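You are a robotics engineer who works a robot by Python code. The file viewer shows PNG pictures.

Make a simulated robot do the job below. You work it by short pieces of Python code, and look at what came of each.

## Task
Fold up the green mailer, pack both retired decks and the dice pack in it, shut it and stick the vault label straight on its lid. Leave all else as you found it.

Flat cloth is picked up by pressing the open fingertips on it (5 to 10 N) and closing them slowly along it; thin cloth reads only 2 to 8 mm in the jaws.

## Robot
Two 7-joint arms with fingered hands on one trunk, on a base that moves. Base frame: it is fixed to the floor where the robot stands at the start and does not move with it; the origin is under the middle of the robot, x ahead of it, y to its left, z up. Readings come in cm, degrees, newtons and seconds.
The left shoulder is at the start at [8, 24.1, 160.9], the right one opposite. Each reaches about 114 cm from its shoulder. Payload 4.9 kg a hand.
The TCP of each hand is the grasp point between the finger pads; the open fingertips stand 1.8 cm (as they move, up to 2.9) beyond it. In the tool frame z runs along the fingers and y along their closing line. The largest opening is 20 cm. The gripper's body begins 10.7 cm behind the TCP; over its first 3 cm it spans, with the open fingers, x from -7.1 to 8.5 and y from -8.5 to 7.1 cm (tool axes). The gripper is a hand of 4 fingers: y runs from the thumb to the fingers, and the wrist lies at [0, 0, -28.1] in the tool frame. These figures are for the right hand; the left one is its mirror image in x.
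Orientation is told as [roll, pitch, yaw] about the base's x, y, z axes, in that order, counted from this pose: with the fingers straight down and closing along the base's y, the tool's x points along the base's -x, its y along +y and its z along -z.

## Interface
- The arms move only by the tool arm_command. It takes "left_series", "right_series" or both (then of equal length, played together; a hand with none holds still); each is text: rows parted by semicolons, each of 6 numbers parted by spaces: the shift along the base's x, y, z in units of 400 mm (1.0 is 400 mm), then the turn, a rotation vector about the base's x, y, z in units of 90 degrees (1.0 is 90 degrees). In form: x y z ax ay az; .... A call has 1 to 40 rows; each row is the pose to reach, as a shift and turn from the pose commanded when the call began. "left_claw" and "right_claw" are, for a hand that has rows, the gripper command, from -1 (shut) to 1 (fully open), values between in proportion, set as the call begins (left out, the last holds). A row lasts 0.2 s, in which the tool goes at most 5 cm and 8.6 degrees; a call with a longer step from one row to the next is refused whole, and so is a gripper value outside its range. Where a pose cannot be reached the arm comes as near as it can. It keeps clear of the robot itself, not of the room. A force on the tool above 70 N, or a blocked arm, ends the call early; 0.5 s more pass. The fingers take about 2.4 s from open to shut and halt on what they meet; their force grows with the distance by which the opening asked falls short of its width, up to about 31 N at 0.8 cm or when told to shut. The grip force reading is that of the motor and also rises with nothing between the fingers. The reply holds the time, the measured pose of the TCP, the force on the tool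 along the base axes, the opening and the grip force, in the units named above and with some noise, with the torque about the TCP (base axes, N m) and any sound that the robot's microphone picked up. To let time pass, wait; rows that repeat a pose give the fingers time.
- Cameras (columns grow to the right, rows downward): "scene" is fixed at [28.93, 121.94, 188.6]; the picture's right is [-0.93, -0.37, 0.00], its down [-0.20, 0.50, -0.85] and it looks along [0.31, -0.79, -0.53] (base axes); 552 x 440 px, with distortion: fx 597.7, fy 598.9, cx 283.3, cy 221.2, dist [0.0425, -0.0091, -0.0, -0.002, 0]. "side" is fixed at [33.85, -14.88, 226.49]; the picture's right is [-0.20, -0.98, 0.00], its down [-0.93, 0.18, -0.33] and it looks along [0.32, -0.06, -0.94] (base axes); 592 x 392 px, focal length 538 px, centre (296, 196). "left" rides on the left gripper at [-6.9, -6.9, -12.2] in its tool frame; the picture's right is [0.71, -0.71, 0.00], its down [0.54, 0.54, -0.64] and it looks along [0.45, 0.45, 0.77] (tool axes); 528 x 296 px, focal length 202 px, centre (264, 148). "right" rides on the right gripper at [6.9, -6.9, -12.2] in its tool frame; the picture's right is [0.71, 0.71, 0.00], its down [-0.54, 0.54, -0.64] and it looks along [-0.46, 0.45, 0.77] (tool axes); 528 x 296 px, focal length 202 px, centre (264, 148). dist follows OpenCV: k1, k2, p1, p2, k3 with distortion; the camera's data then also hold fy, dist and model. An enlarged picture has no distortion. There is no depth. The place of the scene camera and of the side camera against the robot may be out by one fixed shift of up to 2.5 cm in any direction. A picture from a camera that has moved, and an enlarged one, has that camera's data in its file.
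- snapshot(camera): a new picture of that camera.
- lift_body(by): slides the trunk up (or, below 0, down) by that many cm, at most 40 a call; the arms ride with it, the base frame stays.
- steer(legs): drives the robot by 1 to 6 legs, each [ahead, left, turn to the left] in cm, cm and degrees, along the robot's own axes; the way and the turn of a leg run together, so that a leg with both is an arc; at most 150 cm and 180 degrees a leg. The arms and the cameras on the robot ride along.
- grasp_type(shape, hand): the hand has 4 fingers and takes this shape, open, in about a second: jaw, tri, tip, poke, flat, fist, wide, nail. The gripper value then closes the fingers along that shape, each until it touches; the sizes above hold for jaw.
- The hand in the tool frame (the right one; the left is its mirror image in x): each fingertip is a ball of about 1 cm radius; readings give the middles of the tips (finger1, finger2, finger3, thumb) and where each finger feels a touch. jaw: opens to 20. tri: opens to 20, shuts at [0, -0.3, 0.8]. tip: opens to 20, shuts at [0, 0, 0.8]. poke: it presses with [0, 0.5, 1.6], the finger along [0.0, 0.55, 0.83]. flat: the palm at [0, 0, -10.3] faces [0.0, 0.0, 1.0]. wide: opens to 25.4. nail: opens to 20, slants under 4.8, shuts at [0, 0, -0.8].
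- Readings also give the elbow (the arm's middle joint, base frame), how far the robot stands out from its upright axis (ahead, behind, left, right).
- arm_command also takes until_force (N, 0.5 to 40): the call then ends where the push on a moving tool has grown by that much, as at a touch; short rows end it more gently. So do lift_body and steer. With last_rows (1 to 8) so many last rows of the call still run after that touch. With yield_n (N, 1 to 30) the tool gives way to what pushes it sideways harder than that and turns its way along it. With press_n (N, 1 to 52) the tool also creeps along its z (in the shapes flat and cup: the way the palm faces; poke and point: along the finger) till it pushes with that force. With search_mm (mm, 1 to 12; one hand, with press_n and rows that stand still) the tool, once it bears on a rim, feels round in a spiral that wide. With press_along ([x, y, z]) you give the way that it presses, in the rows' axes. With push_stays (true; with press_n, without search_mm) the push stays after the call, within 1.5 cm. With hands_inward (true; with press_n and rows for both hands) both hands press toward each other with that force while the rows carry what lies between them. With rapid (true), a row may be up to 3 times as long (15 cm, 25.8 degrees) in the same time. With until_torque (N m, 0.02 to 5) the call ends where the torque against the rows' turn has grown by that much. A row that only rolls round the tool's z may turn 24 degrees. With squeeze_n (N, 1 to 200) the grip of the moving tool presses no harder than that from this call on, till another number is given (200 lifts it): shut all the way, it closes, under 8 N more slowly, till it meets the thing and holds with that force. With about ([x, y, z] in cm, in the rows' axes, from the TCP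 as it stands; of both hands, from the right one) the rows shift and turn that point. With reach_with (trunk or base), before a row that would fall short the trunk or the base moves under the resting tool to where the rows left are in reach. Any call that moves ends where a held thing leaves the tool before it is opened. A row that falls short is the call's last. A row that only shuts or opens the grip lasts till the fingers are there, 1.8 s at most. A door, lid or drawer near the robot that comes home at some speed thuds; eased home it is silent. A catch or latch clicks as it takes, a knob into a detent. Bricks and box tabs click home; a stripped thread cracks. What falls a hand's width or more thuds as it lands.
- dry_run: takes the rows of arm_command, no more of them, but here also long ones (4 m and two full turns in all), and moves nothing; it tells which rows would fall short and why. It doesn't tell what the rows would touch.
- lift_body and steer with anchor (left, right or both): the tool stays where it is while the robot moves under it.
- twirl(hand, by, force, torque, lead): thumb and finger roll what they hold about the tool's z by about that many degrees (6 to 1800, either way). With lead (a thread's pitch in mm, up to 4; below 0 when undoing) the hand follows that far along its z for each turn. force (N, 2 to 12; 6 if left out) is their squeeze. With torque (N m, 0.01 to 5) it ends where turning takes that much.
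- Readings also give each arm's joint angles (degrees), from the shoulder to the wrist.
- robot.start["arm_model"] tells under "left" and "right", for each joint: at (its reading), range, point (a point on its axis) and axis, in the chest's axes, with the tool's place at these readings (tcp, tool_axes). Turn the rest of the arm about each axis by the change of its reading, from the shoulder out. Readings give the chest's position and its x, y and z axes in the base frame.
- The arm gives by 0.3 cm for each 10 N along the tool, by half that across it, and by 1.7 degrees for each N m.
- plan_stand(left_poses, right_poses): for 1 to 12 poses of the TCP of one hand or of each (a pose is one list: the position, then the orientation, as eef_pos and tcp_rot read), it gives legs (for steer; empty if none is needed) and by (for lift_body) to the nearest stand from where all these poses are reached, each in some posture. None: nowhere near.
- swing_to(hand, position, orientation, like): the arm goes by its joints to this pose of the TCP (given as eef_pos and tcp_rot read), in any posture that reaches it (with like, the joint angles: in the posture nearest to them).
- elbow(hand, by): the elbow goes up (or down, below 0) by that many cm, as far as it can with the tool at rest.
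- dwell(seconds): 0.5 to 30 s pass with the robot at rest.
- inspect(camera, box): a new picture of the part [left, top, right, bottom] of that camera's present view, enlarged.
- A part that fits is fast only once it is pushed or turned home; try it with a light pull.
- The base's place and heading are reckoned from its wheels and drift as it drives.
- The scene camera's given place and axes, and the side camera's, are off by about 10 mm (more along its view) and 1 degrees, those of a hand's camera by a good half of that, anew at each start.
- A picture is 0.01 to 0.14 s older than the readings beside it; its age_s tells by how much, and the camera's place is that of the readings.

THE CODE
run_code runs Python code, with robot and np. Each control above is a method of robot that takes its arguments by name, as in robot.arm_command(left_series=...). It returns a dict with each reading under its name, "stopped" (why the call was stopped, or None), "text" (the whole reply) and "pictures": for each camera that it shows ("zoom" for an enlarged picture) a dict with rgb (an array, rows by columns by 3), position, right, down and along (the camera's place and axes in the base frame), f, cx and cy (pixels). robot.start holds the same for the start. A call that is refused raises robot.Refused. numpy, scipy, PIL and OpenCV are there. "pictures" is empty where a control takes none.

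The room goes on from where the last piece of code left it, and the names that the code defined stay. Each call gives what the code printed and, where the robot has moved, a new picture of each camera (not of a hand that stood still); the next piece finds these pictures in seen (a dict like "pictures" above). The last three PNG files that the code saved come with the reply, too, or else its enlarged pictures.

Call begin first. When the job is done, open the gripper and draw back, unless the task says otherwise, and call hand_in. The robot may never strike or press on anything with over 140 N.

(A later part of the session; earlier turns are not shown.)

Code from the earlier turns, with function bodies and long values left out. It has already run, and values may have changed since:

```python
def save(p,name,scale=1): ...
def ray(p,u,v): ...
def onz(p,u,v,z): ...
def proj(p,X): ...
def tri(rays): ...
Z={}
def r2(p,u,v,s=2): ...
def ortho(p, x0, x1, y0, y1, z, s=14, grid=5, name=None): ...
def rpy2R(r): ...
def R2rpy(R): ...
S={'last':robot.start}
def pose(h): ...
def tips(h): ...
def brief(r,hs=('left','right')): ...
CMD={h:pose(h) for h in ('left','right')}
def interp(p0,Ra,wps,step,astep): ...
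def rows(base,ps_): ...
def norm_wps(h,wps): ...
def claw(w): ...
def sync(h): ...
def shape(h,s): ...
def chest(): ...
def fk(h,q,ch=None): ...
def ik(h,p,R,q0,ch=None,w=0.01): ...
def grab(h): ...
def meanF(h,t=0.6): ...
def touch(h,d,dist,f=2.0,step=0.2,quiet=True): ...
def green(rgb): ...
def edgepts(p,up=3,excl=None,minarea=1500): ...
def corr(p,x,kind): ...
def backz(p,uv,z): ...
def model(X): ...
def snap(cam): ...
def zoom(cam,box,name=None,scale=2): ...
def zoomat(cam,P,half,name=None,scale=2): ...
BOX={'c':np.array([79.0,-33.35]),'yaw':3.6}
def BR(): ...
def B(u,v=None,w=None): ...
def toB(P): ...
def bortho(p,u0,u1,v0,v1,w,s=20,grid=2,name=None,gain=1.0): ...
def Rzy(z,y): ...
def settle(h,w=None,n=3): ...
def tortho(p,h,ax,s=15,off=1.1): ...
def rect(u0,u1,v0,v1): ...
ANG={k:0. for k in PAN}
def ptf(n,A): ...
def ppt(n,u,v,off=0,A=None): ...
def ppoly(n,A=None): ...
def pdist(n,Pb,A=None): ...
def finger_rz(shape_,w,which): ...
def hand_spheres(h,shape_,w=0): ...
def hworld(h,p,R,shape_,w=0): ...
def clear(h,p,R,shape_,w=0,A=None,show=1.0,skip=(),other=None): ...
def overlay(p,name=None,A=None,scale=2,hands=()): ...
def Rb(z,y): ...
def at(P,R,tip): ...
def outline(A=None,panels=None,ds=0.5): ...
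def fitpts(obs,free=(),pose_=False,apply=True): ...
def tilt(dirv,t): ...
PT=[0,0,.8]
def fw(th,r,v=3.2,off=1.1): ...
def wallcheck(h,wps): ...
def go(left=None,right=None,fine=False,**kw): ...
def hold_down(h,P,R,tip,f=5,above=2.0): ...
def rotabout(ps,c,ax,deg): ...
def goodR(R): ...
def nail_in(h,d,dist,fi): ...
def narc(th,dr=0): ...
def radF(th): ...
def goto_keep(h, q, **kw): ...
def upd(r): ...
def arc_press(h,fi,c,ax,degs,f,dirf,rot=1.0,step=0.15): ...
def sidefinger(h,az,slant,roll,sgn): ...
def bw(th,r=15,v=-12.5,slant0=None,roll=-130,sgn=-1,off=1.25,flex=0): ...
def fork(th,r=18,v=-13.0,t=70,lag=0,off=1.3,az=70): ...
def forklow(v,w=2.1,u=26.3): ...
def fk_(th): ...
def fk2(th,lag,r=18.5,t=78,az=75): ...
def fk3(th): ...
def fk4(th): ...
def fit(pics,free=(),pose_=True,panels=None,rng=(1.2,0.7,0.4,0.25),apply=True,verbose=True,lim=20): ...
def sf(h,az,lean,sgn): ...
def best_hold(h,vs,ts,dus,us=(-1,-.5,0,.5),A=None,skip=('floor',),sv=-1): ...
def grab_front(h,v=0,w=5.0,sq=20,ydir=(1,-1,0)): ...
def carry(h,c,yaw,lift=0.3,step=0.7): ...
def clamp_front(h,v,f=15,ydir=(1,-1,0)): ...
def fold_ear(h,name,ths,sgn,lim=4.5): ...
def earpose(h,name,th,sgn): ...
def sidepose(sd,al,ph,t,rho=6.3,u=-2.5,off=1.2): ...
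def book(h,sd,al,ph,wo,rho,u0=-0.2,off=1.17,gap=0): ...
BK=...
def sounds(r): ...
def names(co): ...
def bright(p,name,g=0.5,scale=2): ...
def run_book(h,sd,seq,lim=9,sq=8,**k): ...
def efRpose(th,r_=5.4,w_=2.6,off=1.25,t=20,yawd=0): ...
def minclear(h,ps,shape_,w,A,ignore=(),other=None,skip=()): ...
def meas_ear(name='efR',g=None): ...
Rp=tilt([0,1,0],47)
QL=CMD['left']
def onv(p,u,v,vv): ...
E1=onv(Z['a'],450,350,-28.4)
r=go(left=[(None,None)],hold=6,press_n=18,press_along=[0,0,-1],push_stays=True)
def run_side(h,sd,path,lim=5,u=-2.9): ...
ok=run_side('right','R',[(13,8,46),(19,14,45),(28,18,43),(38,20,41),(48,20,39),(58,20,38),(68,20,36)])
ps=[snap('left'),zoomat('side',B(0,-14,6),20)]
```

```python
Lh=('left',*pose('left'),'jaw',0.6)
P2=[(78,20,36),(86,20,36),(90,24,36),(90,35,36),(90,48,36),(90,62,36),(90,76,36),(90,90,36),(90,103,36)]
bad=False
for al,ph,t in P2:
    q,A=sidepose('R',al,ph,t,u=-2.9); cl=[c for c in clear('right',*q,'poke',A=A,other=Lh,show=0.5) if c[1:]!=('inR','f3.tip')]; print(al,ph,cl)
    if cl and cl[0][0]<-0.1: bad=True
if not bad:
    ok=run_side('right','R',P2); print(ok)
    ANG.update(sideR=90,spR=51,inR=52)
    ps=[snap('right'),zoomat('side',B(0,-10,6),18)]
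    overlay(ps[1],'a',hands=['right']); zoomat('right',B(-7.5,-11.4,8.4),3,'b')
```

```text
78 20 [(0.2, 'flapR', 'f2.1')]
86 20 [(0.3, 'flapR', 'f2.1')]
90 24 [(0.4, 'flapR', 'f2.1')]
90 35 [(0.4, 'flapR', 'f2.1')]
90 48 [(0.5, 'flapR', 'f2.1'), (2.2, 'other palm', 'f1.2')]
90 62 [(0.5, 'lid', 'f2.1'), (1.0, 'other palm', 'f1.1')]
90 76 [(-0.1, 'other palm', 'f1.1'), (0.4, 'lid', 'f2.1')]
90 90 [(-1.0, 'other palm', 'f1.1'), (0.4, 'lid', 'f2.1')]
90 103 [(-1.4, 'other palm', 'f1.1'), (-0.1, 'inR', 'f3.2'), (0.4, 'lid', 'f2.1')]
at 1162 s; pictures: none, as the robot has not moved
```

```python
for ph in (48,62,76,90,103):
    for t in (36,44,52,60):
        for rho in (6.3,5.3):
            q,A=sidepose('R',90,ph,t,u=-2.7,rho=rho); cl=[c for c in clear('right',*q,'poke',A=A,other=Lh,show=0.5) if c[1:]!=('inR','f3.tip')]; print(ph,t,rho,cl)
```

```text
48 36 6.3 [(0.3, 'flapR', 'f2.1'), (0.4, 'lid', 'f2.1'), (2.3, 'other palm', 'f1.2')]
48 36 5.3 [(0.2, 'flapR', 'f2.1'), (2.8, 'other palm', 'f1.1')]
48 44 6.3 [(0.2, 'flapR', 'f2.1'), (3.2, 'other palm', 'f1.2')]
48 44 5.3 [(0.2, 'flapR', 'f2.1')]
48 52 6.3 [(0.2, 'flapR', 'f2.1')]
48 52 5.3 [(0.1, 'flapR', 'f2.1')]
48 60 6.3 [(0.1, 'flapR', 'f2.1')]
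48 60 5.3 [(0.1, 'flapR', 'f2.1')]
62 36 6.3 [(0.3, 'lid', 'f2.1'), (0.4, 'flapR', 'f2.1'), (1.1, 'other palm', 'f1.1')]
62 36 5.3 [(0.2, 'flapR', 'f2.1'), (0.3, 'lid', 'f2.1'), (1.7, 'other palm', 'f1.1')]
62 44 6.3 [(0.3, 'flapR', 'f2.1'), (0.3, 'lid', 'f2.1'), (1.9, 'other palm', 'f1.2')]
62 44 5.3 [(0.2, 'flapR', 'f2.1'), (0.5, 'lid', 'f2.1'), (2.6, 'other palm', 'f1.2')]
62 52 6.3 [(0.2, 'flapR', 'f2.1'), (0.4, 'lid', 'f2.1'), (2.8, 'other palm', 'f1.2')]
62 52 5.3 [(0.2, 'flapR', 'f2.1'), (3.5, 'other palm', 'f1.2')]
62 60 6.3 [(0.2, 'flapR', 'f2.1')]
62 60 5.3 [(0.1, 'flapR', 'f2.1')]
76 36 6.3 [(-0.0, 'other palm', 'f1.1'), (0.2, 'lid', 'f2.1')]
76 36 5.3 [(0.2, 'lid', 'f2.1'), (0.3, 'flapR', 'f2.1'), (0.8, 'other palm', 'f1.1')]
76 44 6.3 [(0.2, 'lid', 'f2.1'), (0.4, 'flapR', 'f2.1'), (1.1, 'other palm', 'f1.1')]
76 44 5.3 [(0.2, 'flapR', 'f2.1'), (0.2, 'lid', 'f2.1'), (1.8, 'other palm', 'f1.1')]
76 52 6.3 [(0.2, 'flapR', 'f2.1'), (0.2, 'lid', 'f2.1'), (2.0, 'other palm', 'f1.2')]
76 52 5.3 [(0.2, 'flapR', 'f2.1'), (0.4, 'lid', 'f2.1'), (2.8, 'other palm', 'f1.1')]
76 60 6.3 [(0.2, 'flapR', 'f2.1'), (0.2, 'lid', 'f2.1'), (2.8, 'other palm', 'f1.2')]
76 60 5.3 [(0.1, 'flapR', 'f2.1')]
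90 36 6.3 [(-0.9, 'other palm', 'f1.1'), (0.2, 'lid', 'f2.1')]
90 36 5.3 [(-0.0, 'other palm', 'f1.1'), (0.2, 'lid', 'f2.1')]
90 44 6.3 [(0.2, 'lid', 'f2.1'), (0.4, 'other palm', 'f1.1')]
90 44 5.3 [(0.2, 'flapR', 'f2.1'), (0.2, 'lid', 'f2.1'), (1.3, 'other palm', 'f1.1')]
90 52 6.3 [(-0.1, 'inR', 'f3.2'), (0.2, 'lid', 'f2.1'), (0.4, 'flapR', 'f2.1'), (1.5, 'other palm', 'f1.1')]
90 52 5.3 [(-0.1, 'inR', 'f3.2'), (0.2, 'flapR', 'f2.1'), (0.2, 'lid', 'f2.1'), (0.4, 'spR', 'f3.1'), (2.3, 'other palm', 'f1.1')]
90 60 6.3 [(-0.4, 'inR', 'f3.2'), (-0.3, 'spR', 'f3.1'), (0.1, 'sideR', 'f3.1'), (0.2, 'flapR', 'f2.1'), (0.2, 'lid', 'f2.1'), (2.5, 'other palm', 'f1.1')]
90 60 5.3 [(-0.4, 'inR', 'f3.2'), (-0.3, 'spR', 'f3.1'), (0.1, 'flapR', 'f2.1'), (0.1, 'sideR', 'f3.1'), (0.3, 'lid', 'f2.1'), (3.3, 'other palm', 'f1.1')]
103 36 6.3 [(-1.3, 'other palm', 'f1.1'), (-0.1, 'inR', 'f3.2'), (0.2, 'lid', 'f2.1')]
103 36 5.3 [(-0.5, 'other palm', 'f1.1'), (-0.1, 'inR', 'f3.2'), (0.2, 'lid', 'f2.1')]
103 44 6.3 [(-0.3, 'inR', 'f3.2'), (0.0, 'other palm', 'f1.1'), (-0.0, 'spR', 'f3.1'), (0.2, 'lid', 'f2.1'), (0.5, 'sideR', 'f3.1')]
103 44 5.3 [(-0.3, 'inR', 'f3.2'), (-0.1, 'spR', 'f3.1'), (0.2, 'lid', 'f2.1'), (0.3, 'flapR', 'f2.1'), (0.4, 'sideR', 'f3.1'), (1.0, 'other palm', 'f1.1')]
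103 52 6.3 [(-0.9, 'inR', 'f3.1'), (-0.9, 'spR', 'f3.1'), (-0.5, 'sideR', 'f3.1'), (0.0, 'efR', 'f3.1'), (0.2, 'lid', 'f2.1'), (0.4, 'flapR', 'f2.1'), (1.4, 'other palm', 'f1.1')]
103 52 5.3 [(-0.8, 'inR', 'f3.1'), (-0.8, 'spR', 'f3.1'), (-0.4, 'sideR', 'f3.1'), (0.1, 'efR', 'f3.1'), (0.2, 'flapR', 'f2.1'), (0.2, 'lid', 'f2.1'), (2.1, 'other palm', 'f1.1')]
103 60 6.3 [(-1.3, 'inR', 'f3.1'), (-1.1, 'sideR', 'f3.1'), (-1.1, 'spR', 'f3.1'), (-0.7, 'efR', 'f3.1'), (0.1, 'lid', 'f2.1'), (0.2, 'flapR', 'f2.1'), (2.5, 'other palm', 'f1.1')]
103 60 5.3 [(-1.3, 'inR', 'f3.1'), (-1.2, 'spR', 'f3.1'), (-1.0, 'sideR', 'f3.1'), (-0.5, 'efR', 'f3.1'), (0.1, 'flapR', 'f2.1'), (0.2, 'lid', 'f2.1'), (3.3, 'other palm', 'f1.1')]
at 1162 s; pictures: none, as the robot has not moved
```

```python
def run_side2(h,sd,path,lim=5,u=-2.9):
    for al,ph,t,rho in path:
        q,A=sidepose(sd,al,ph,t,u=u,rho=rho)
        r=go(**{h:[q]},step=0.6,astep=2,until_force=lim,quiet=True)
        F=BR().T@meanF(h,0.6); print(al,ph,F,S['last'].get(h+'_touch'),sounds(r))
        if r.get('stopped') or np.linalg.norm(F)>lim: return False
    return True
P2=[(78,20,37,6.1),(86,20,38,5.9),(90,24,39,5.8),(90,35,40,5.7),(90,48,42,5.6),(90,62,44,5.5),(90,76,46,5.4),(90,88,46,5.3),(90,98,45,5.3)]
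ok=run_side2('right','R',P2); print(ok)
ANG.update(sideR=90,spR=49,inR=49)
ps=[snap('right'),zoomat('side',B(0,-10,6),18)]
overlay(ps[1],'a',hands=['right']); zoomat('right',B(-7.5,-11.4,8.4),3,'b')
```

```text
78 20 [-0.03 -0.73 -0.38] [None, None, None, [0.02, 0.55, 1.42]] []
86 20 [-0.02 -0.31  0.73] [None, None, None, [-0.02, 0.62, 1.53]] []
90 24 [ 0.35 -1.53  0.67] [None, None, None, [0.11, 0.45, 1.55]] []
90 35 [-0.71 -1.85  0.55] [None, None, None, [-0.02, -0.21, 1.88]] []
90 48 [-0.06 -2.05  0.99] [None, None, None, [-0.19, -0.09, 1.88]] []
90 62 [ 0.33 -1.19  1.78] [None, None, None, [-0.3, -0.06, 1.91]] []
90 76 [-0.02  0.43  2.28] [None, None, None, [-0.2, -0.21, 1.95]] []
90 88 [-0.62 -1.06  2.12] [None, None, None, [-0.02, -0.44, 1.5]] []
90 98 [-0.19  0.13  1.6 ] [None, None, None, [-0.01, -0.93, 1.43]] []
True
at 1177 s; pictures: scene, right, side, a.png, b.png
```

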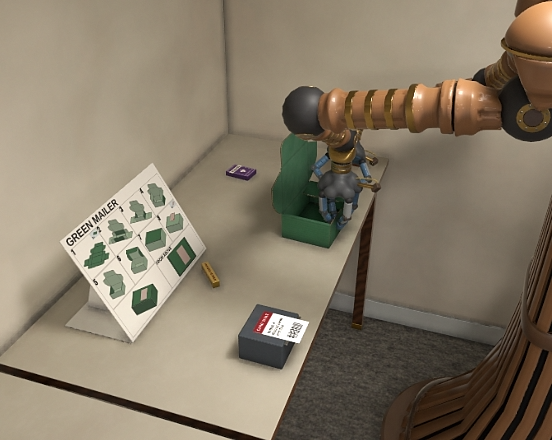

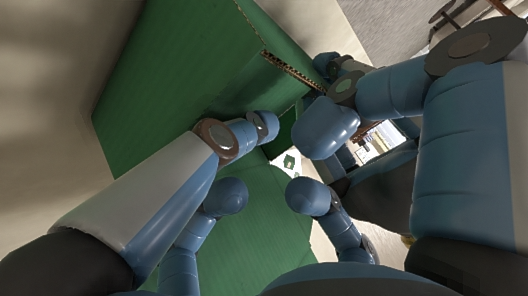

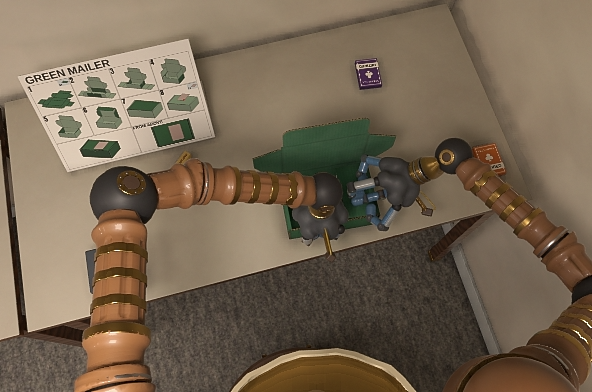

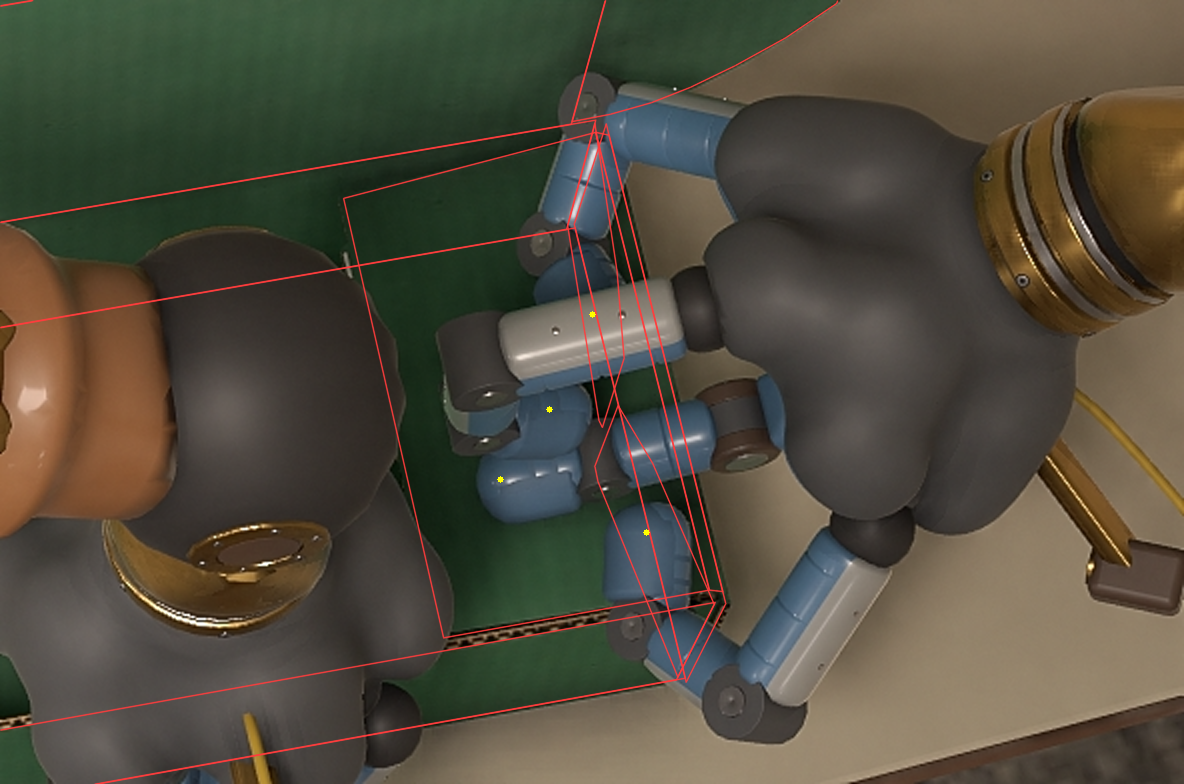

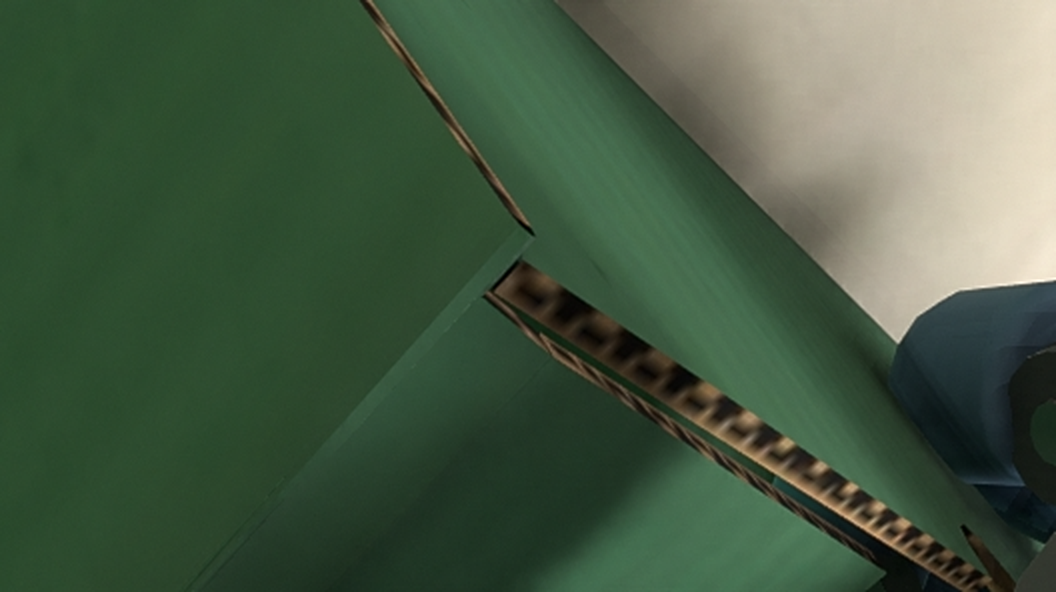

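```python
for al,ph in [(88,88),(83,76),(76,64),(68,53),(60,43),(52,34)]:
    q,A=sidepose('R',al,ph,42,u=-2.9,rho=5.5)
    r=go(right=[q],step=0.8,astep=2,until_force=5,quiet=True); assert not r.get('stopped')
print(r.get('right_touch'))
r=go(right=[CMD['right'][0]+BR()@[0,-6,1]],quiet=True)
ANG.update(sideR=68,spR=30,inR=30)
ps=[snap('right'),snap('left'),zoomat('side',B(0,-12,6),18)]
fit(ps,free=['sideR','spR','inR'])
overlay(ps[2],'a',hands=['right']); overlay(ps[0],'b')
```

```text
None
fit c [ 77.33 -32.49] yaw -1.27 {'sideR': 70.0, 'spR': 34.0, 'inR': 20.7} n 748 med 0.103 {'sideL': 1, 'inR': 85, 'spR': 30, 'lid': 11, 'tuck': 20, 'flapR': 46, 'flapL': 19, 'sideR': 126, 'spL': 4, 'efR': 54, 'ebR': 32, 'back': 17, 'front': 156, 'floor': 145, 'inL': 2}
at 1187 s; pictures: scene, right, side, a.png, b.png
```

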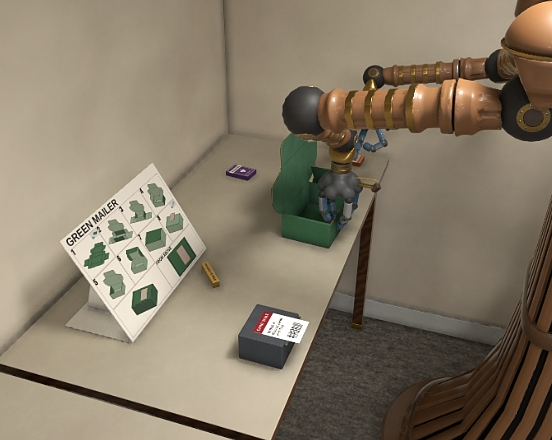

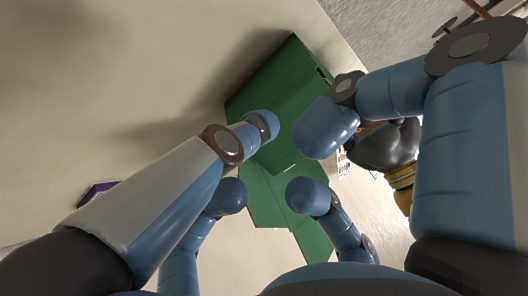

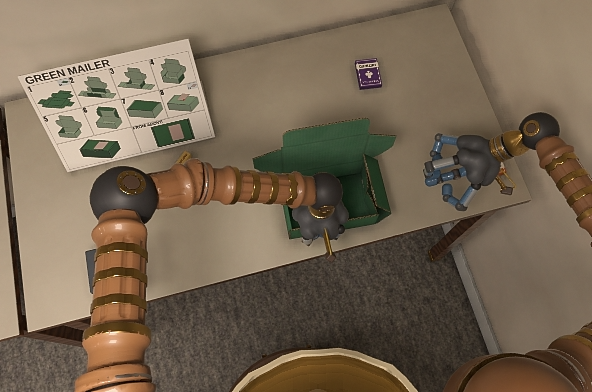

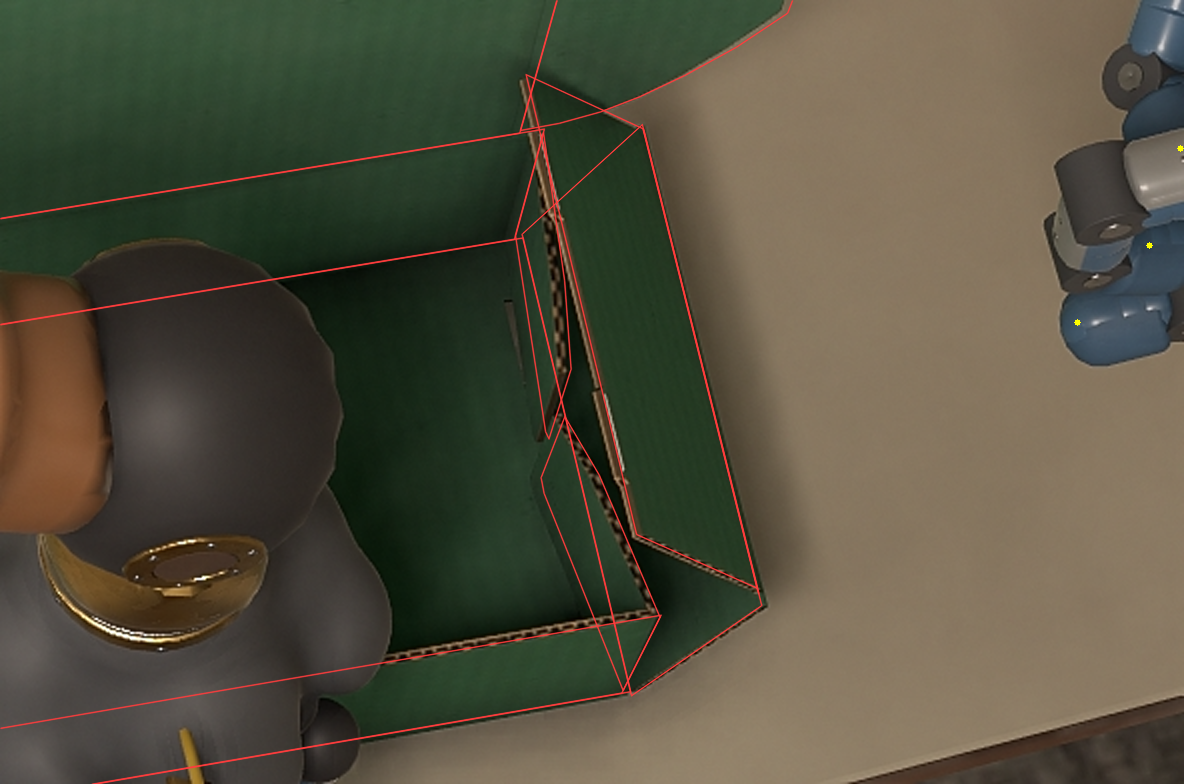

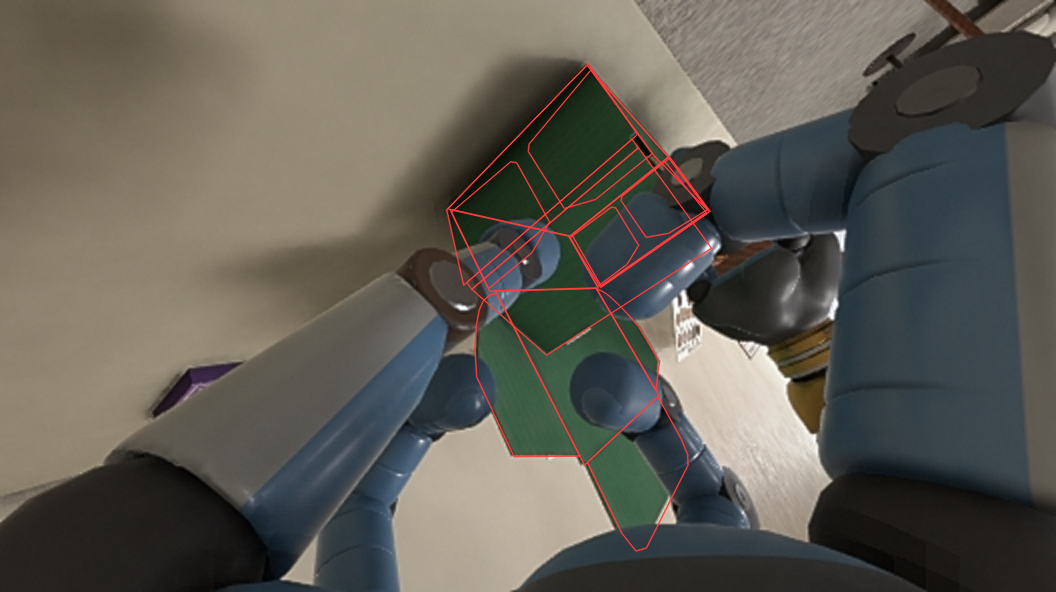

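```python
BOX['c']=np.array([77.3,-32.3]); BOX['yaw']=-1.0
Lh=('left',*pose('left'),'jaw',0.6)
BK2=[(70,55,6,6),(80,60,6,6),(90,68,6,6),(90,80,6,6)]+BK[3:]
q=S['last']['right_joint angles']
for b in BK2:
    ps,w,A,t=book('right','R',*b,u0=-0.4); q,e,el=ik('right',*ps,q)
    P,r_,_=hworld('right',*ps,'jaw',w)
    print(b,round(t),'w %.1f'%w,'e %.2f'%e,q.round(0),'ymin %.1f'%(P[:,1]-r_).min(),[c for c in clear('right',*ps,'jaw',w,A,show=0.6,other=Lh) if not(c[1] in('inR','sideR') and 'tip' in c[2])])
```

```text
(70, 55, 6, 6) 72 w 11.0 e 0.01 [ 73.  52. -97.  65. 130. -82. -64.] ymin -78.2 [(0.5, 'flapR', 'f1.1')]
(80, 60, 6, 6) 58 w 10.9 e 0.01 [  75.   57. -102.   79.  120.  -71.  -52.] ymin -73.4 []
(90, 68, 6, 6) 42 w 10.7 e 0.01 [  73.   64. -107.   91.  106.  -62.  -36.] ymin -66.4 [(0.5, 'ebR', 'f2.tip')]
(90, 80, 6, 6) 34 w 10.4 e 0.01 [  71.   68. -109.   95.   99.  -59.  -26.] ymin -62.8 [(0.5, 'ebR', 'f2.tip'), (3.6, 'other palm', 'f0.1')]
(90, 92, 5.8, 6) 26 w 10.1 e 0.01 [  68.   71. -111.   98.   91.  -58.  -17.] ymin -59.3 [(0.5, 'ebR', 'f2.tip'), (2.8, 'other palm', 'f0.1')]
(90, 105, 5.5, 6) 19 w 9.6 e 0.01 [  64.   73. -113.  100.   84.  -59.   -8.] ymin -55.8 [(0.5, 'ebR', 'f2.tip'), (2.5, 'other palm', 'f0.1')]
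(90, 118, 5, 6) 13 w 9.0 e 0.00 [  61.   75. -115.  101.   79.  -61.   -1.] ymin -53.1 [(0.6, 'ebR', 'f2.tip'), (2.8, 'other palm', 'f0.0')]
(90, 130, 4.5, 6) 8 w 8.1 e 0.00 [  59.   75. -116.  101.   75.  -62.    4.] ymin -51.0 [(0.6, 'ebR', 'f2.tip'), (2.9, 'other palm', 'palm')]
(90, 141, 4, 6) 4 w 7.1 e 0.00 [  57.   76. -117.  101.   72.  -64.    7.] ymin -50.5 [(2.4, 'other palm', 'palm')]
(90, 151, 3.5, 6) 2 w 6.1 e 0.00 [  55.   76. -118.  101.   71.  -65.    9.] ymin -50.2 [(2.2, 'other palm', 'palm')]
(90, 160, 3, 6) 1 w 5.0 e 0.00 [  55.   76. -118.  100.   70.  -65.    9.] ymin -50.4 [(2.5, 'other palm', 'palm')]
(90, 168, 2.7, 6) -1 w 3.9 e 0.00 [  54.   76. -119.  100.   69.  -66.   10.] ymin -50.4 [(2.5, 'other palm', 'palm')]
(90, 175, 2.4, 6) 0 w 2.9 e 0.00 [  55.   76. -119.  100.   69.  -65.   10.] ymin -50.8 [(-0.1, 'efR', 'f0.tip'), (0.2, 'ebR', 'f1.tip'), (2.9, 'other palm', 'palm')]
(90, 180, 2.3, 6) -2 w 2.2 e 0.00 [  54.   76. -119.   99.   68.  -66.   10.] ymin -50.8 [(-0.6, 'efR', 'f0.tip'), (-0.3, 'ebR', 'f1.tip'), (0.5, 'efR', 'f1.tip'), (3.0, 'other palm', 'palm')]
at 1187 s; pictures: none, as the robot has not moved
```

```python
ps,w,A,t=book('right','R',70,55,6,6,u0=-0.4,gap=0.8)
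qa=(ps[0]-ps[1][:,2]*7+[0,0,2],ps[1])
print(toB(CMD['right'][0]),toB(qa[0]))
shape('right','jaw'); 
r=go(right=[qa],rw=w,quiet=True,fine=True); settle('right',w)
print(toB(tips('right')),clear('right',*pose('right'),'jaw',w,show=2))
r=go(right=[ps],step=0.8,until_force=4,quiet=True,fine=True); print(r.get('stopped'),r['right_ft_force'],r.get('right_touch'))
assert not r.get('stopped')
ok=run_book('right','R',BK2[:10],u0=-0.4); print(ok)
zoomat('right',B(-7.5,-11.4,8.2),2.5,'a')
```

```text
[ -2.72 -25.04  14.24] [ -0.4  -21.72  14.19]
[[ -5.26 -19.48  18.53]
 [  4.4  -19.48  18.47]
 [  4.37 -22.44   9.27]
 [ -5.36 -22.46   9.16]] []
None [0.1, -0.2, -1.4] None
(70, 55, 6, 6) w 11.0/11.1 gf 0.0 [-0.26 -0.24 -0.44] None [] []
(80, 60, 6, 6) w 10.9/11.1 gf 0.1 [ 0.25 -0.22  0.2 ] [0, 1, 0, 0] [] []
(90, 68, 6, 6) w 10.7/10.6 gf 0.1 [-0.23 -0.49  0.14] [0, 1, 0, 0] [] []
(90, 80, 6, 6) w 10.4/10.4 gf 0.2 [ 0.18 -0.27  0.8 ] [0, 1, 0, 0] [] []
(90, 92, 5.8, 6) w 10.1/10.1 gf 0.2 [ 0.44 -0.19  1.31] [1, 1, 0, 0] [] []
(90, 105, 5.5, 6) w 9.6/9.6 gf 0.1 [-0.5   0.45  1.37] [1, 0, 0, 0] [] []
(90, 118, 5, 6) w 9.0/9.0 gf 0.1 [0.32 1.28 1.23] [0, 1, 0, 0] [] []
(90, 130, 4.5, 6) w 8.1/8.1 gf 0.0 [-0.48  0.99  1.17] [1, 1, 0, 0] [] []
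(90, 141, 4, 6) w 7.1/7.5 gf 5.3 [0.66 0.72 1.32] [1, 1, 1, 0] [] []
R [ 76.86 -42.49  88.78] [  2.5   2.  -46.2] F [-0.1, 1.5, -0.3] w 7.41 gf 5.1 el [ 53. -71. 139.]
    left_still pressing with: 18 | left_touch: [[-0.44, -0.18, 0.68], [-0.06, 0.59, 0.59], [0.57, 0.04, 0.76], [0.04, -0.65, 0.75]] | right_touch: [[4.1, -0.53, 1.86], [-0.55, 4.16, 1.79], -, -] | right joints allow a turn about the tool's z of: [210.0, -180.0] | stopped in row 3 (right hand): the held thing left the tool; the commanded pose is now the measured one
   STOPPED: stopped in row 3 (right hand): the held thing left the tool; the commanded pose is now the measured one
(90, 151, 3.5, 6) w 6.1/7.4 gf 4.6 [-0.2   1.06  1.29] [1, 1, 0, 0] ['stopped in row 3 (right hand): the held thing left the tool; the commanded pose is now the measured one'] []
False
at 1216 s; pictures: scene, right, side, a.png
```

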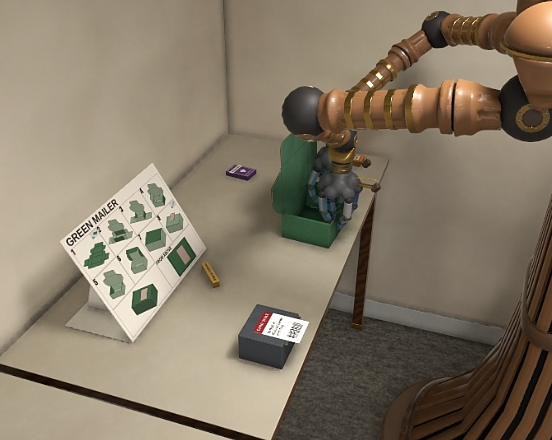

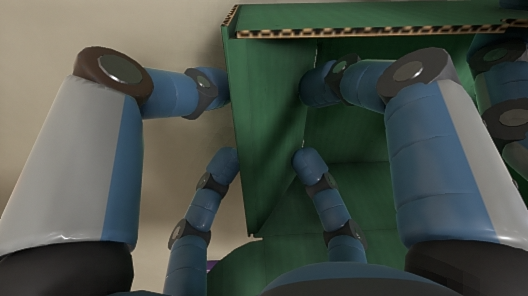

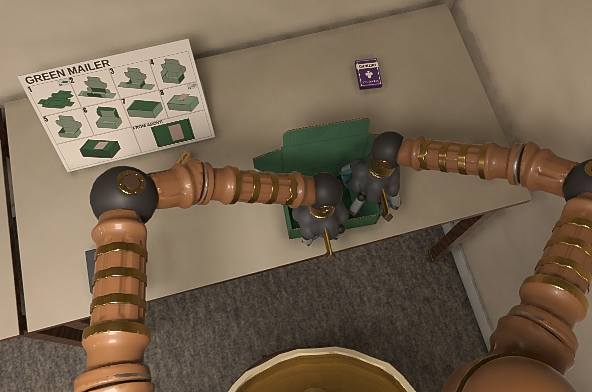

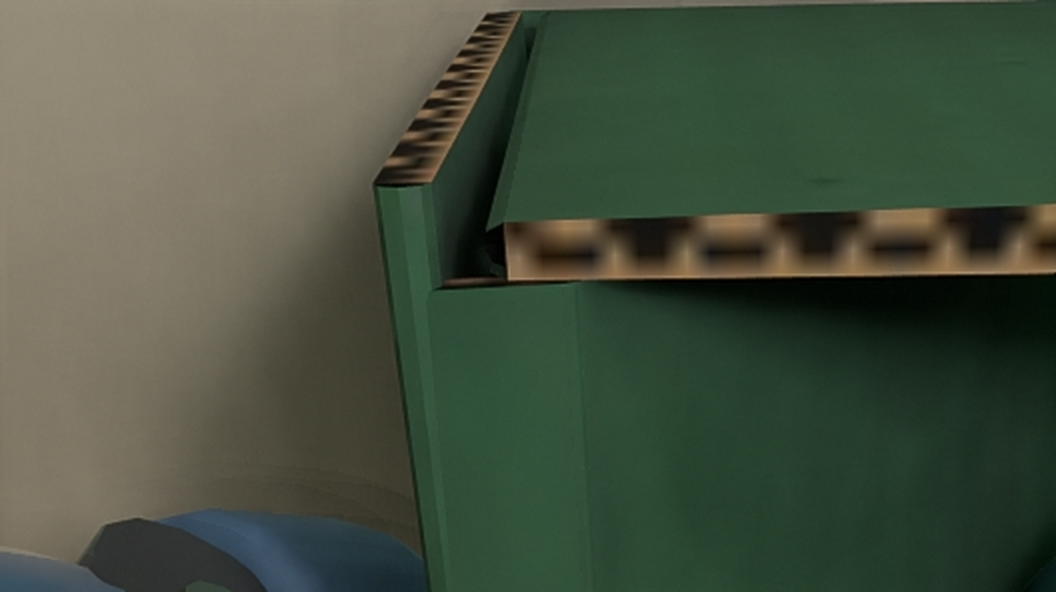

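```python
for b in [(90,151,3.5,6),(90,160,3,6)]:
    for k in range(2):
        if run_book('right','R',[b],u0=-0.4): break
print(toB(tips('right')))
zoomat('right',B(-7.5,-11.4,8.2),2.5,'a')
```

```text
(90, 151, 3.5, 6) w 6.1/7.4 gf 5.1 [-0.57  1.2   0.81] [1, 0, 0, 0] [] []
(90, 160, 3, 6) w 5.0/7.4 gf 4.9 [0.5  0.87 0.94] [1, 1, 0, 0] [] []
[[ -3.32  -7.37   3.5 ]
 [  2.78  -7.37   3.48]
 [  2.6  -13.48   3.44]
 [ -3.48 -13.57   3.34]]
at 1221 s; pictures: scene, right, side, a.png
```

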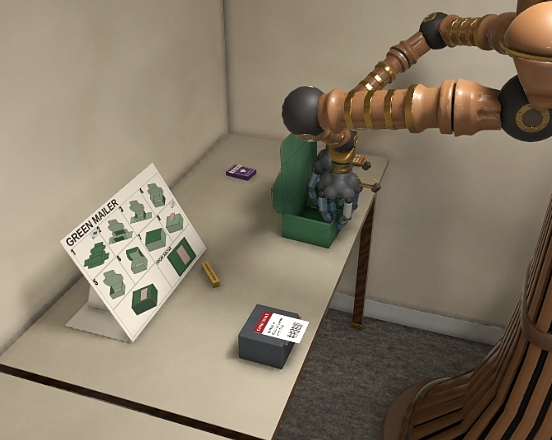

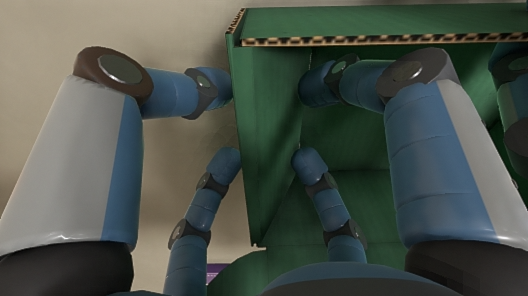

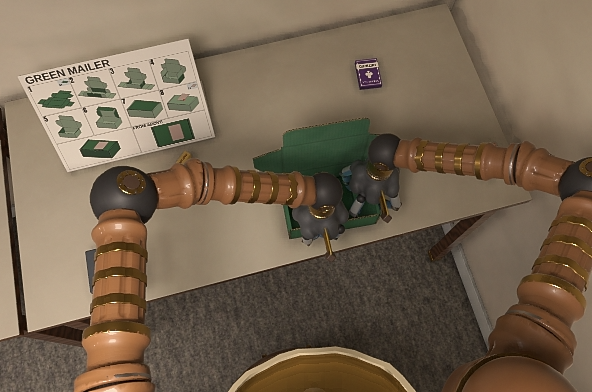

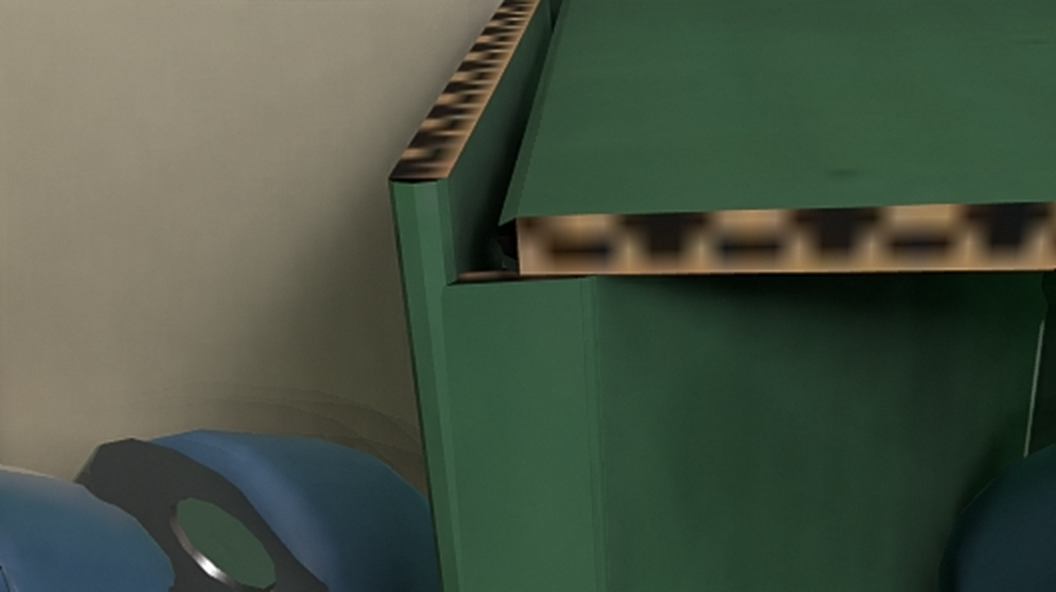

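```python
Rr=tilt([1,1,0],0)
def follow(h,sd,sq,wt,n=2):
    s=1 if sd=='L' else -1
    r=go(**{h:[(None,None)],h[0]+'w':wt},squeeze_n=sq,hold=n,quiet=True); snd=sounds(r)
    T=toB(tips(h)); vo=(s*T[:,1]); vo=np.sort(vo)[2:].mean()
    F=BR().T@np.array(r[h+'_ft_force'])
    d=np.array([0,s*np.clip(12.8-vo,-0.4,0.5),np.clip(F[2]*0.05,-0.2,0.2)])
    r=go(**{h:[CMD[h][0]+BR()@d]},quiet=True,hold=1); snd+=sounds(r)
    T=toB(tips(h)); print(sq,wt,'w',r[h+'_gripper_width'],'gf',r[h+'_finger_force'],r[h+'_ft_force'],T[:,1].round(2),T[:,2].mean().round(2),snd)
    return r,snd
for wt in (6.2,5.2,4.4,3.6):
    r,snd=follow('right','R',12,wt)
    if any('click' in x for x in snd): break
zoomat('right',B(-7.5,-11.4,8.2),2.5,'a')
```

```text
12 6.2 w 7.4 gf 4.9 [-0.7, 0.7, 0.8] [ -7.01  -7.01 -13.12 -13.21] 3.41 []
12 5.2 w 6.92 gf 9.4 [0.0, -2.3, 0.5] [ -7.12  -7.15 -12.82 -12.78] 3.37 []
12 4.4 w 5.07 gf 12.1 [2.5, -3.5, -0.1] [ -8.26  -8.29 -12.36 -12.38] 3.58 []
12 3.6 w 4.94 gf 12.1 [1.8, 1.4, 0.6] [ -8.47  -8.44 -12.34 -12.44] 3.69 []
at 1239 s; pictures: scene, right, side, a.png
```

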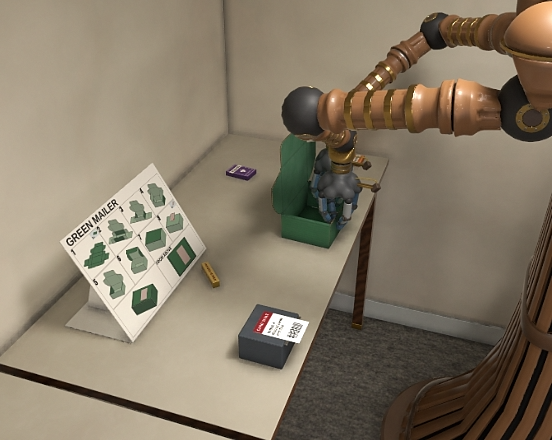

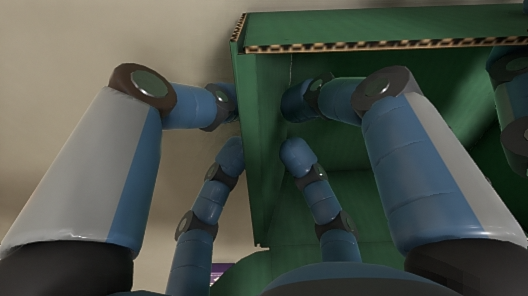

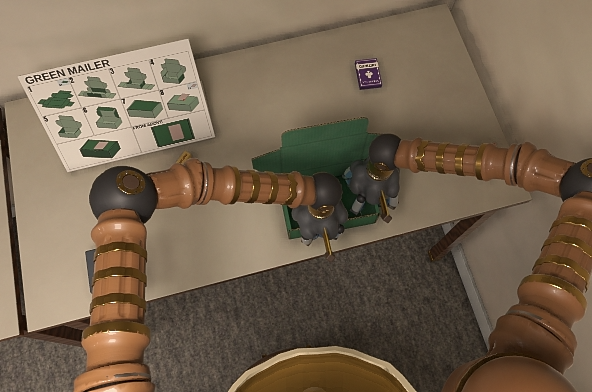

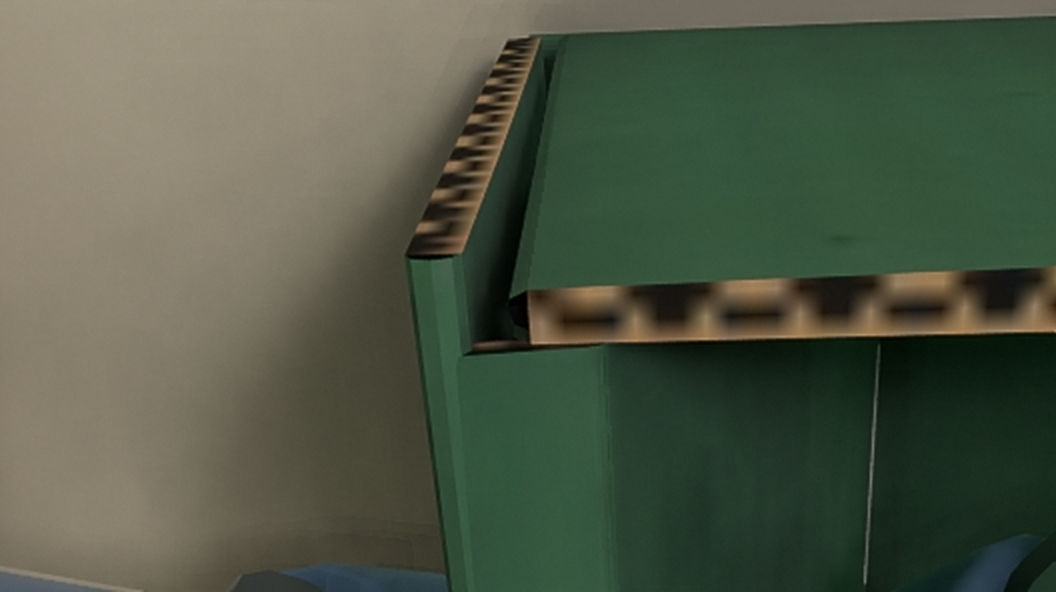

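```python
for sq in (18,24,30):
    r=go(right=[(None,None)],rw=0,quiet=True,hold=4,squeeze_n=sq); snd=sounds(r); print(sq,snd,r['right_ft_force'],r['right_gripper_width'],r['right_finger_force'])
    F=np.array(r['right_ft_force'])
    if np.linalg.norm(F)>2.5:
        r=go(right=[CMD['right'][0]+np.clip(F*0.04,-0.5,0.5)],quiet=True,hold=2); snd+=sounds(r); print('  ',r['right_ft_force'],sounds(r),r['right_gripper_width'])
    if any('click' in x for x in snd): break
print(toB(tips('right')))
zoomat('right',B(-7.5,-11.4,8.2),2.5,'a')
```

```text
18 [] [2.1, 0.3, -1.2] 4.97 17.7
24 [] [0.4, -4.4, -0.2] 4.75 23.1
   [-0.1, -3.3, 0.7] [] 4.61
30 [] [0.8, -5.2, -0.5] 4.01 29.8
   [-0.7, -1.9, -0.7] [] 3.97
[[ -1.41  -9.81   4.01]
 [  0.75  -9.76   3.95]
 [  0.45 -12.11   4.03]
 [ -1.48 -12.19   3.9 ]]
at 1244 s; pictures: scene, right, side, a.png
```

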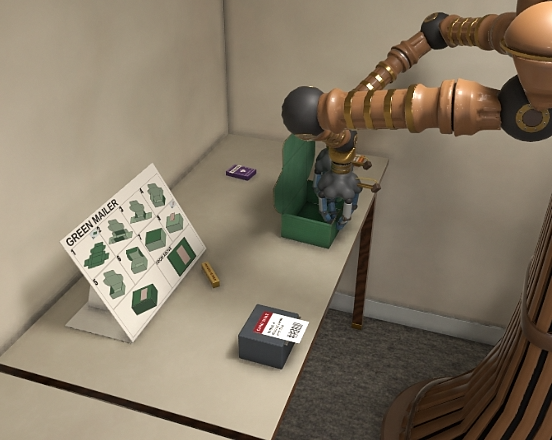

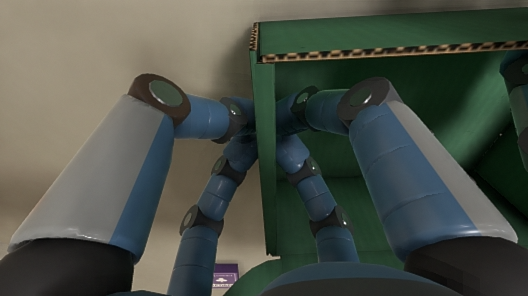

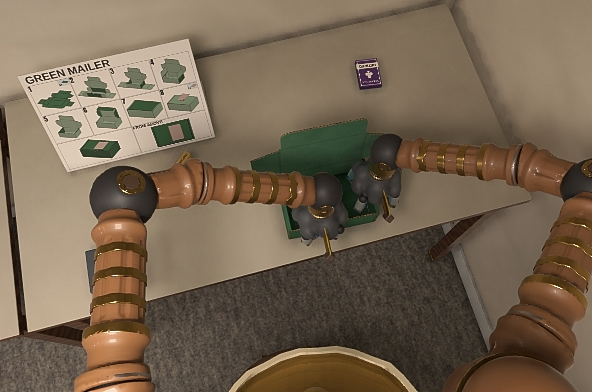

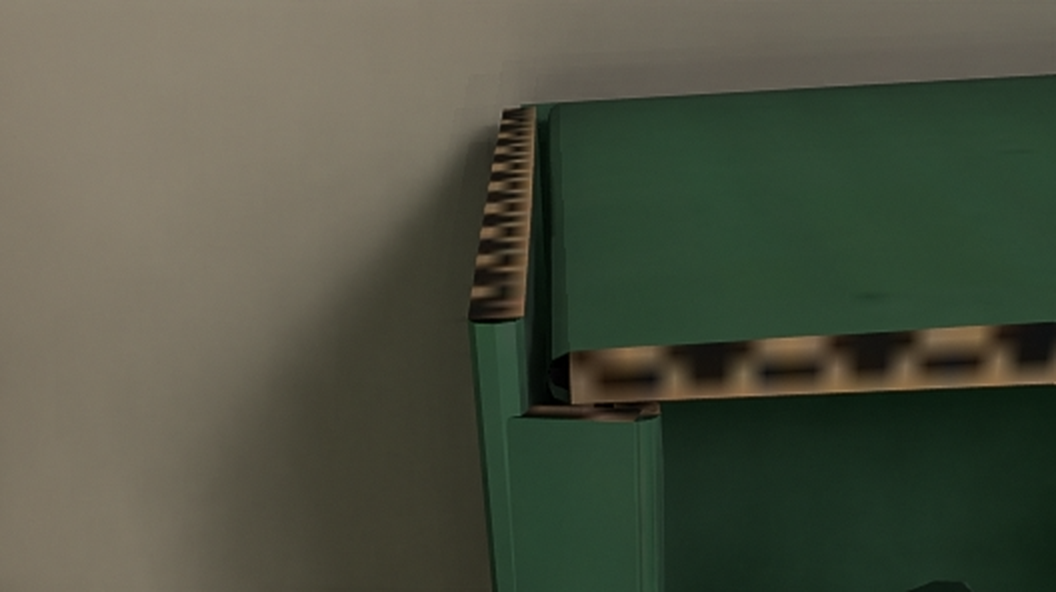

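```python
r=upd(robot.dwell(seconds=1)); print(sounds(r),r['right_mean force'],r['left_mean force'],r['right_torque'])
print(R2rpy(pose('right')[1]))
r=go(right=[(None,None)],hold=5,press_n=10,press_along=[0,0,-1],quiet=True); print(sounds(r),r['right_ft_force'],toB(tips('right')).mean(0))
zoomat('right',B(-7.5,-11.4,8.2),2.5,'a')
```

```text
[] [-1.12, -2.35, 0.02] [-0.39, 1.6, 16.95] [0.0, -0.06, 0.07]
[  0.9   0.7 -46.1]
[] [-0.9, -2.7, 10.3] [ -0.37 -10.87   3.74]
at 1247 s; pictures: scene, side, a.png
```

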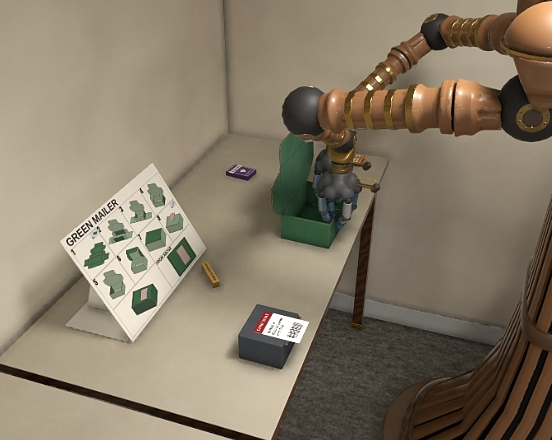

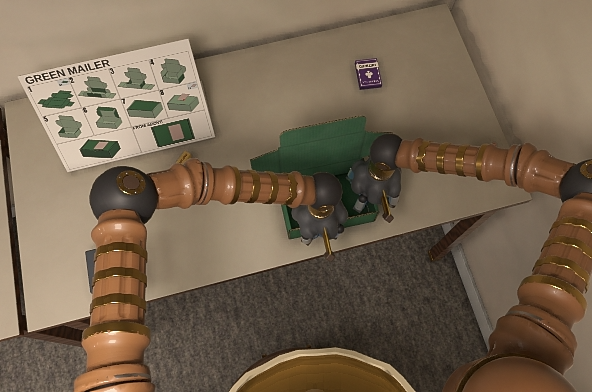

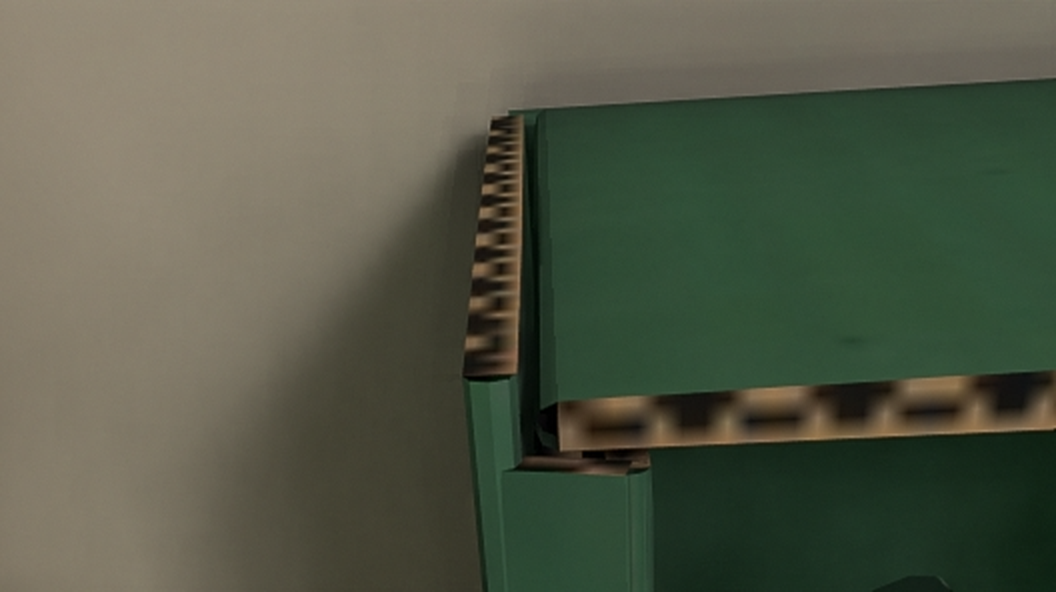

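```python
r=go(right=[CMD['right'][0]+[0,-0.1,0.1]],hold=2,quiet=True); print(r['right_ft_force'])
for sq in (18,10,5,2):
    r=go(right=[(None,None)],rw=0,quiet=True,hold=4,squeeze_n=sq); T=toB(tips('right')); print(sq,sounds(r),r['right_ft_force'],r['right_gripper_width'],r['right_finger_force'],T[:,1])
zoomat('right',B(-7.5,-11.0,8.2),2.5,'a')
```

```text
[-0.3, -0.9, 6.4]
18 [] [-2.0, -1.4, 7.7] 3.98 17.8 [ -9.78  -9.72 -12.02 -12.06]
10 ['heard: click, click'] [0.2, -0.6, 4.0] 4.17 10.0 [ -9.8   -9.74 -12.35 -12.45]
R [ 76.69 -43.35  87.45] [  1.    0.8 -46.4] F [0.4, -0.2, 0.2] w 2.61 gf 0.2 el [ 53. -71. 138.]
    left_mean force: [1.4, 1.72, 16.63] | left_still pressing with: 18 | left_touch: [[-0.46, -0.12, 0.74], [0.13, 0.57, 0.59], [0.54, 0.07, 0.67], [0.12, -0.57, 0.75]] | right_mean force: [-0.17, -0.27, 2.27] | right joints allow a turn about the tool's z of: [210.0, -190.0] | heard: click, click | stopped in row 5 (right hand): the held thing left the tool; the commanded pose is now the measured one
   STOPPED: stopped in row 5 (right hand): the held thing left the tool; the commanded pose is now the measured one
5 ['heard: click, click', 'stopped in row 5 (right hand): the held thing left the tool; the commanded pose is now the measured one'] [0.4, -0.2, 0.2] 2.61 0.2 [ -9.43  -9.31 -12.64 -12.58]
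2 [] [-1.0, -1.2, 0.2] 1.6 1.7 [ -9.88  -9.64 -12.44 -12.41]
at 1254 s; pictures: scene, right, side, a.png
```

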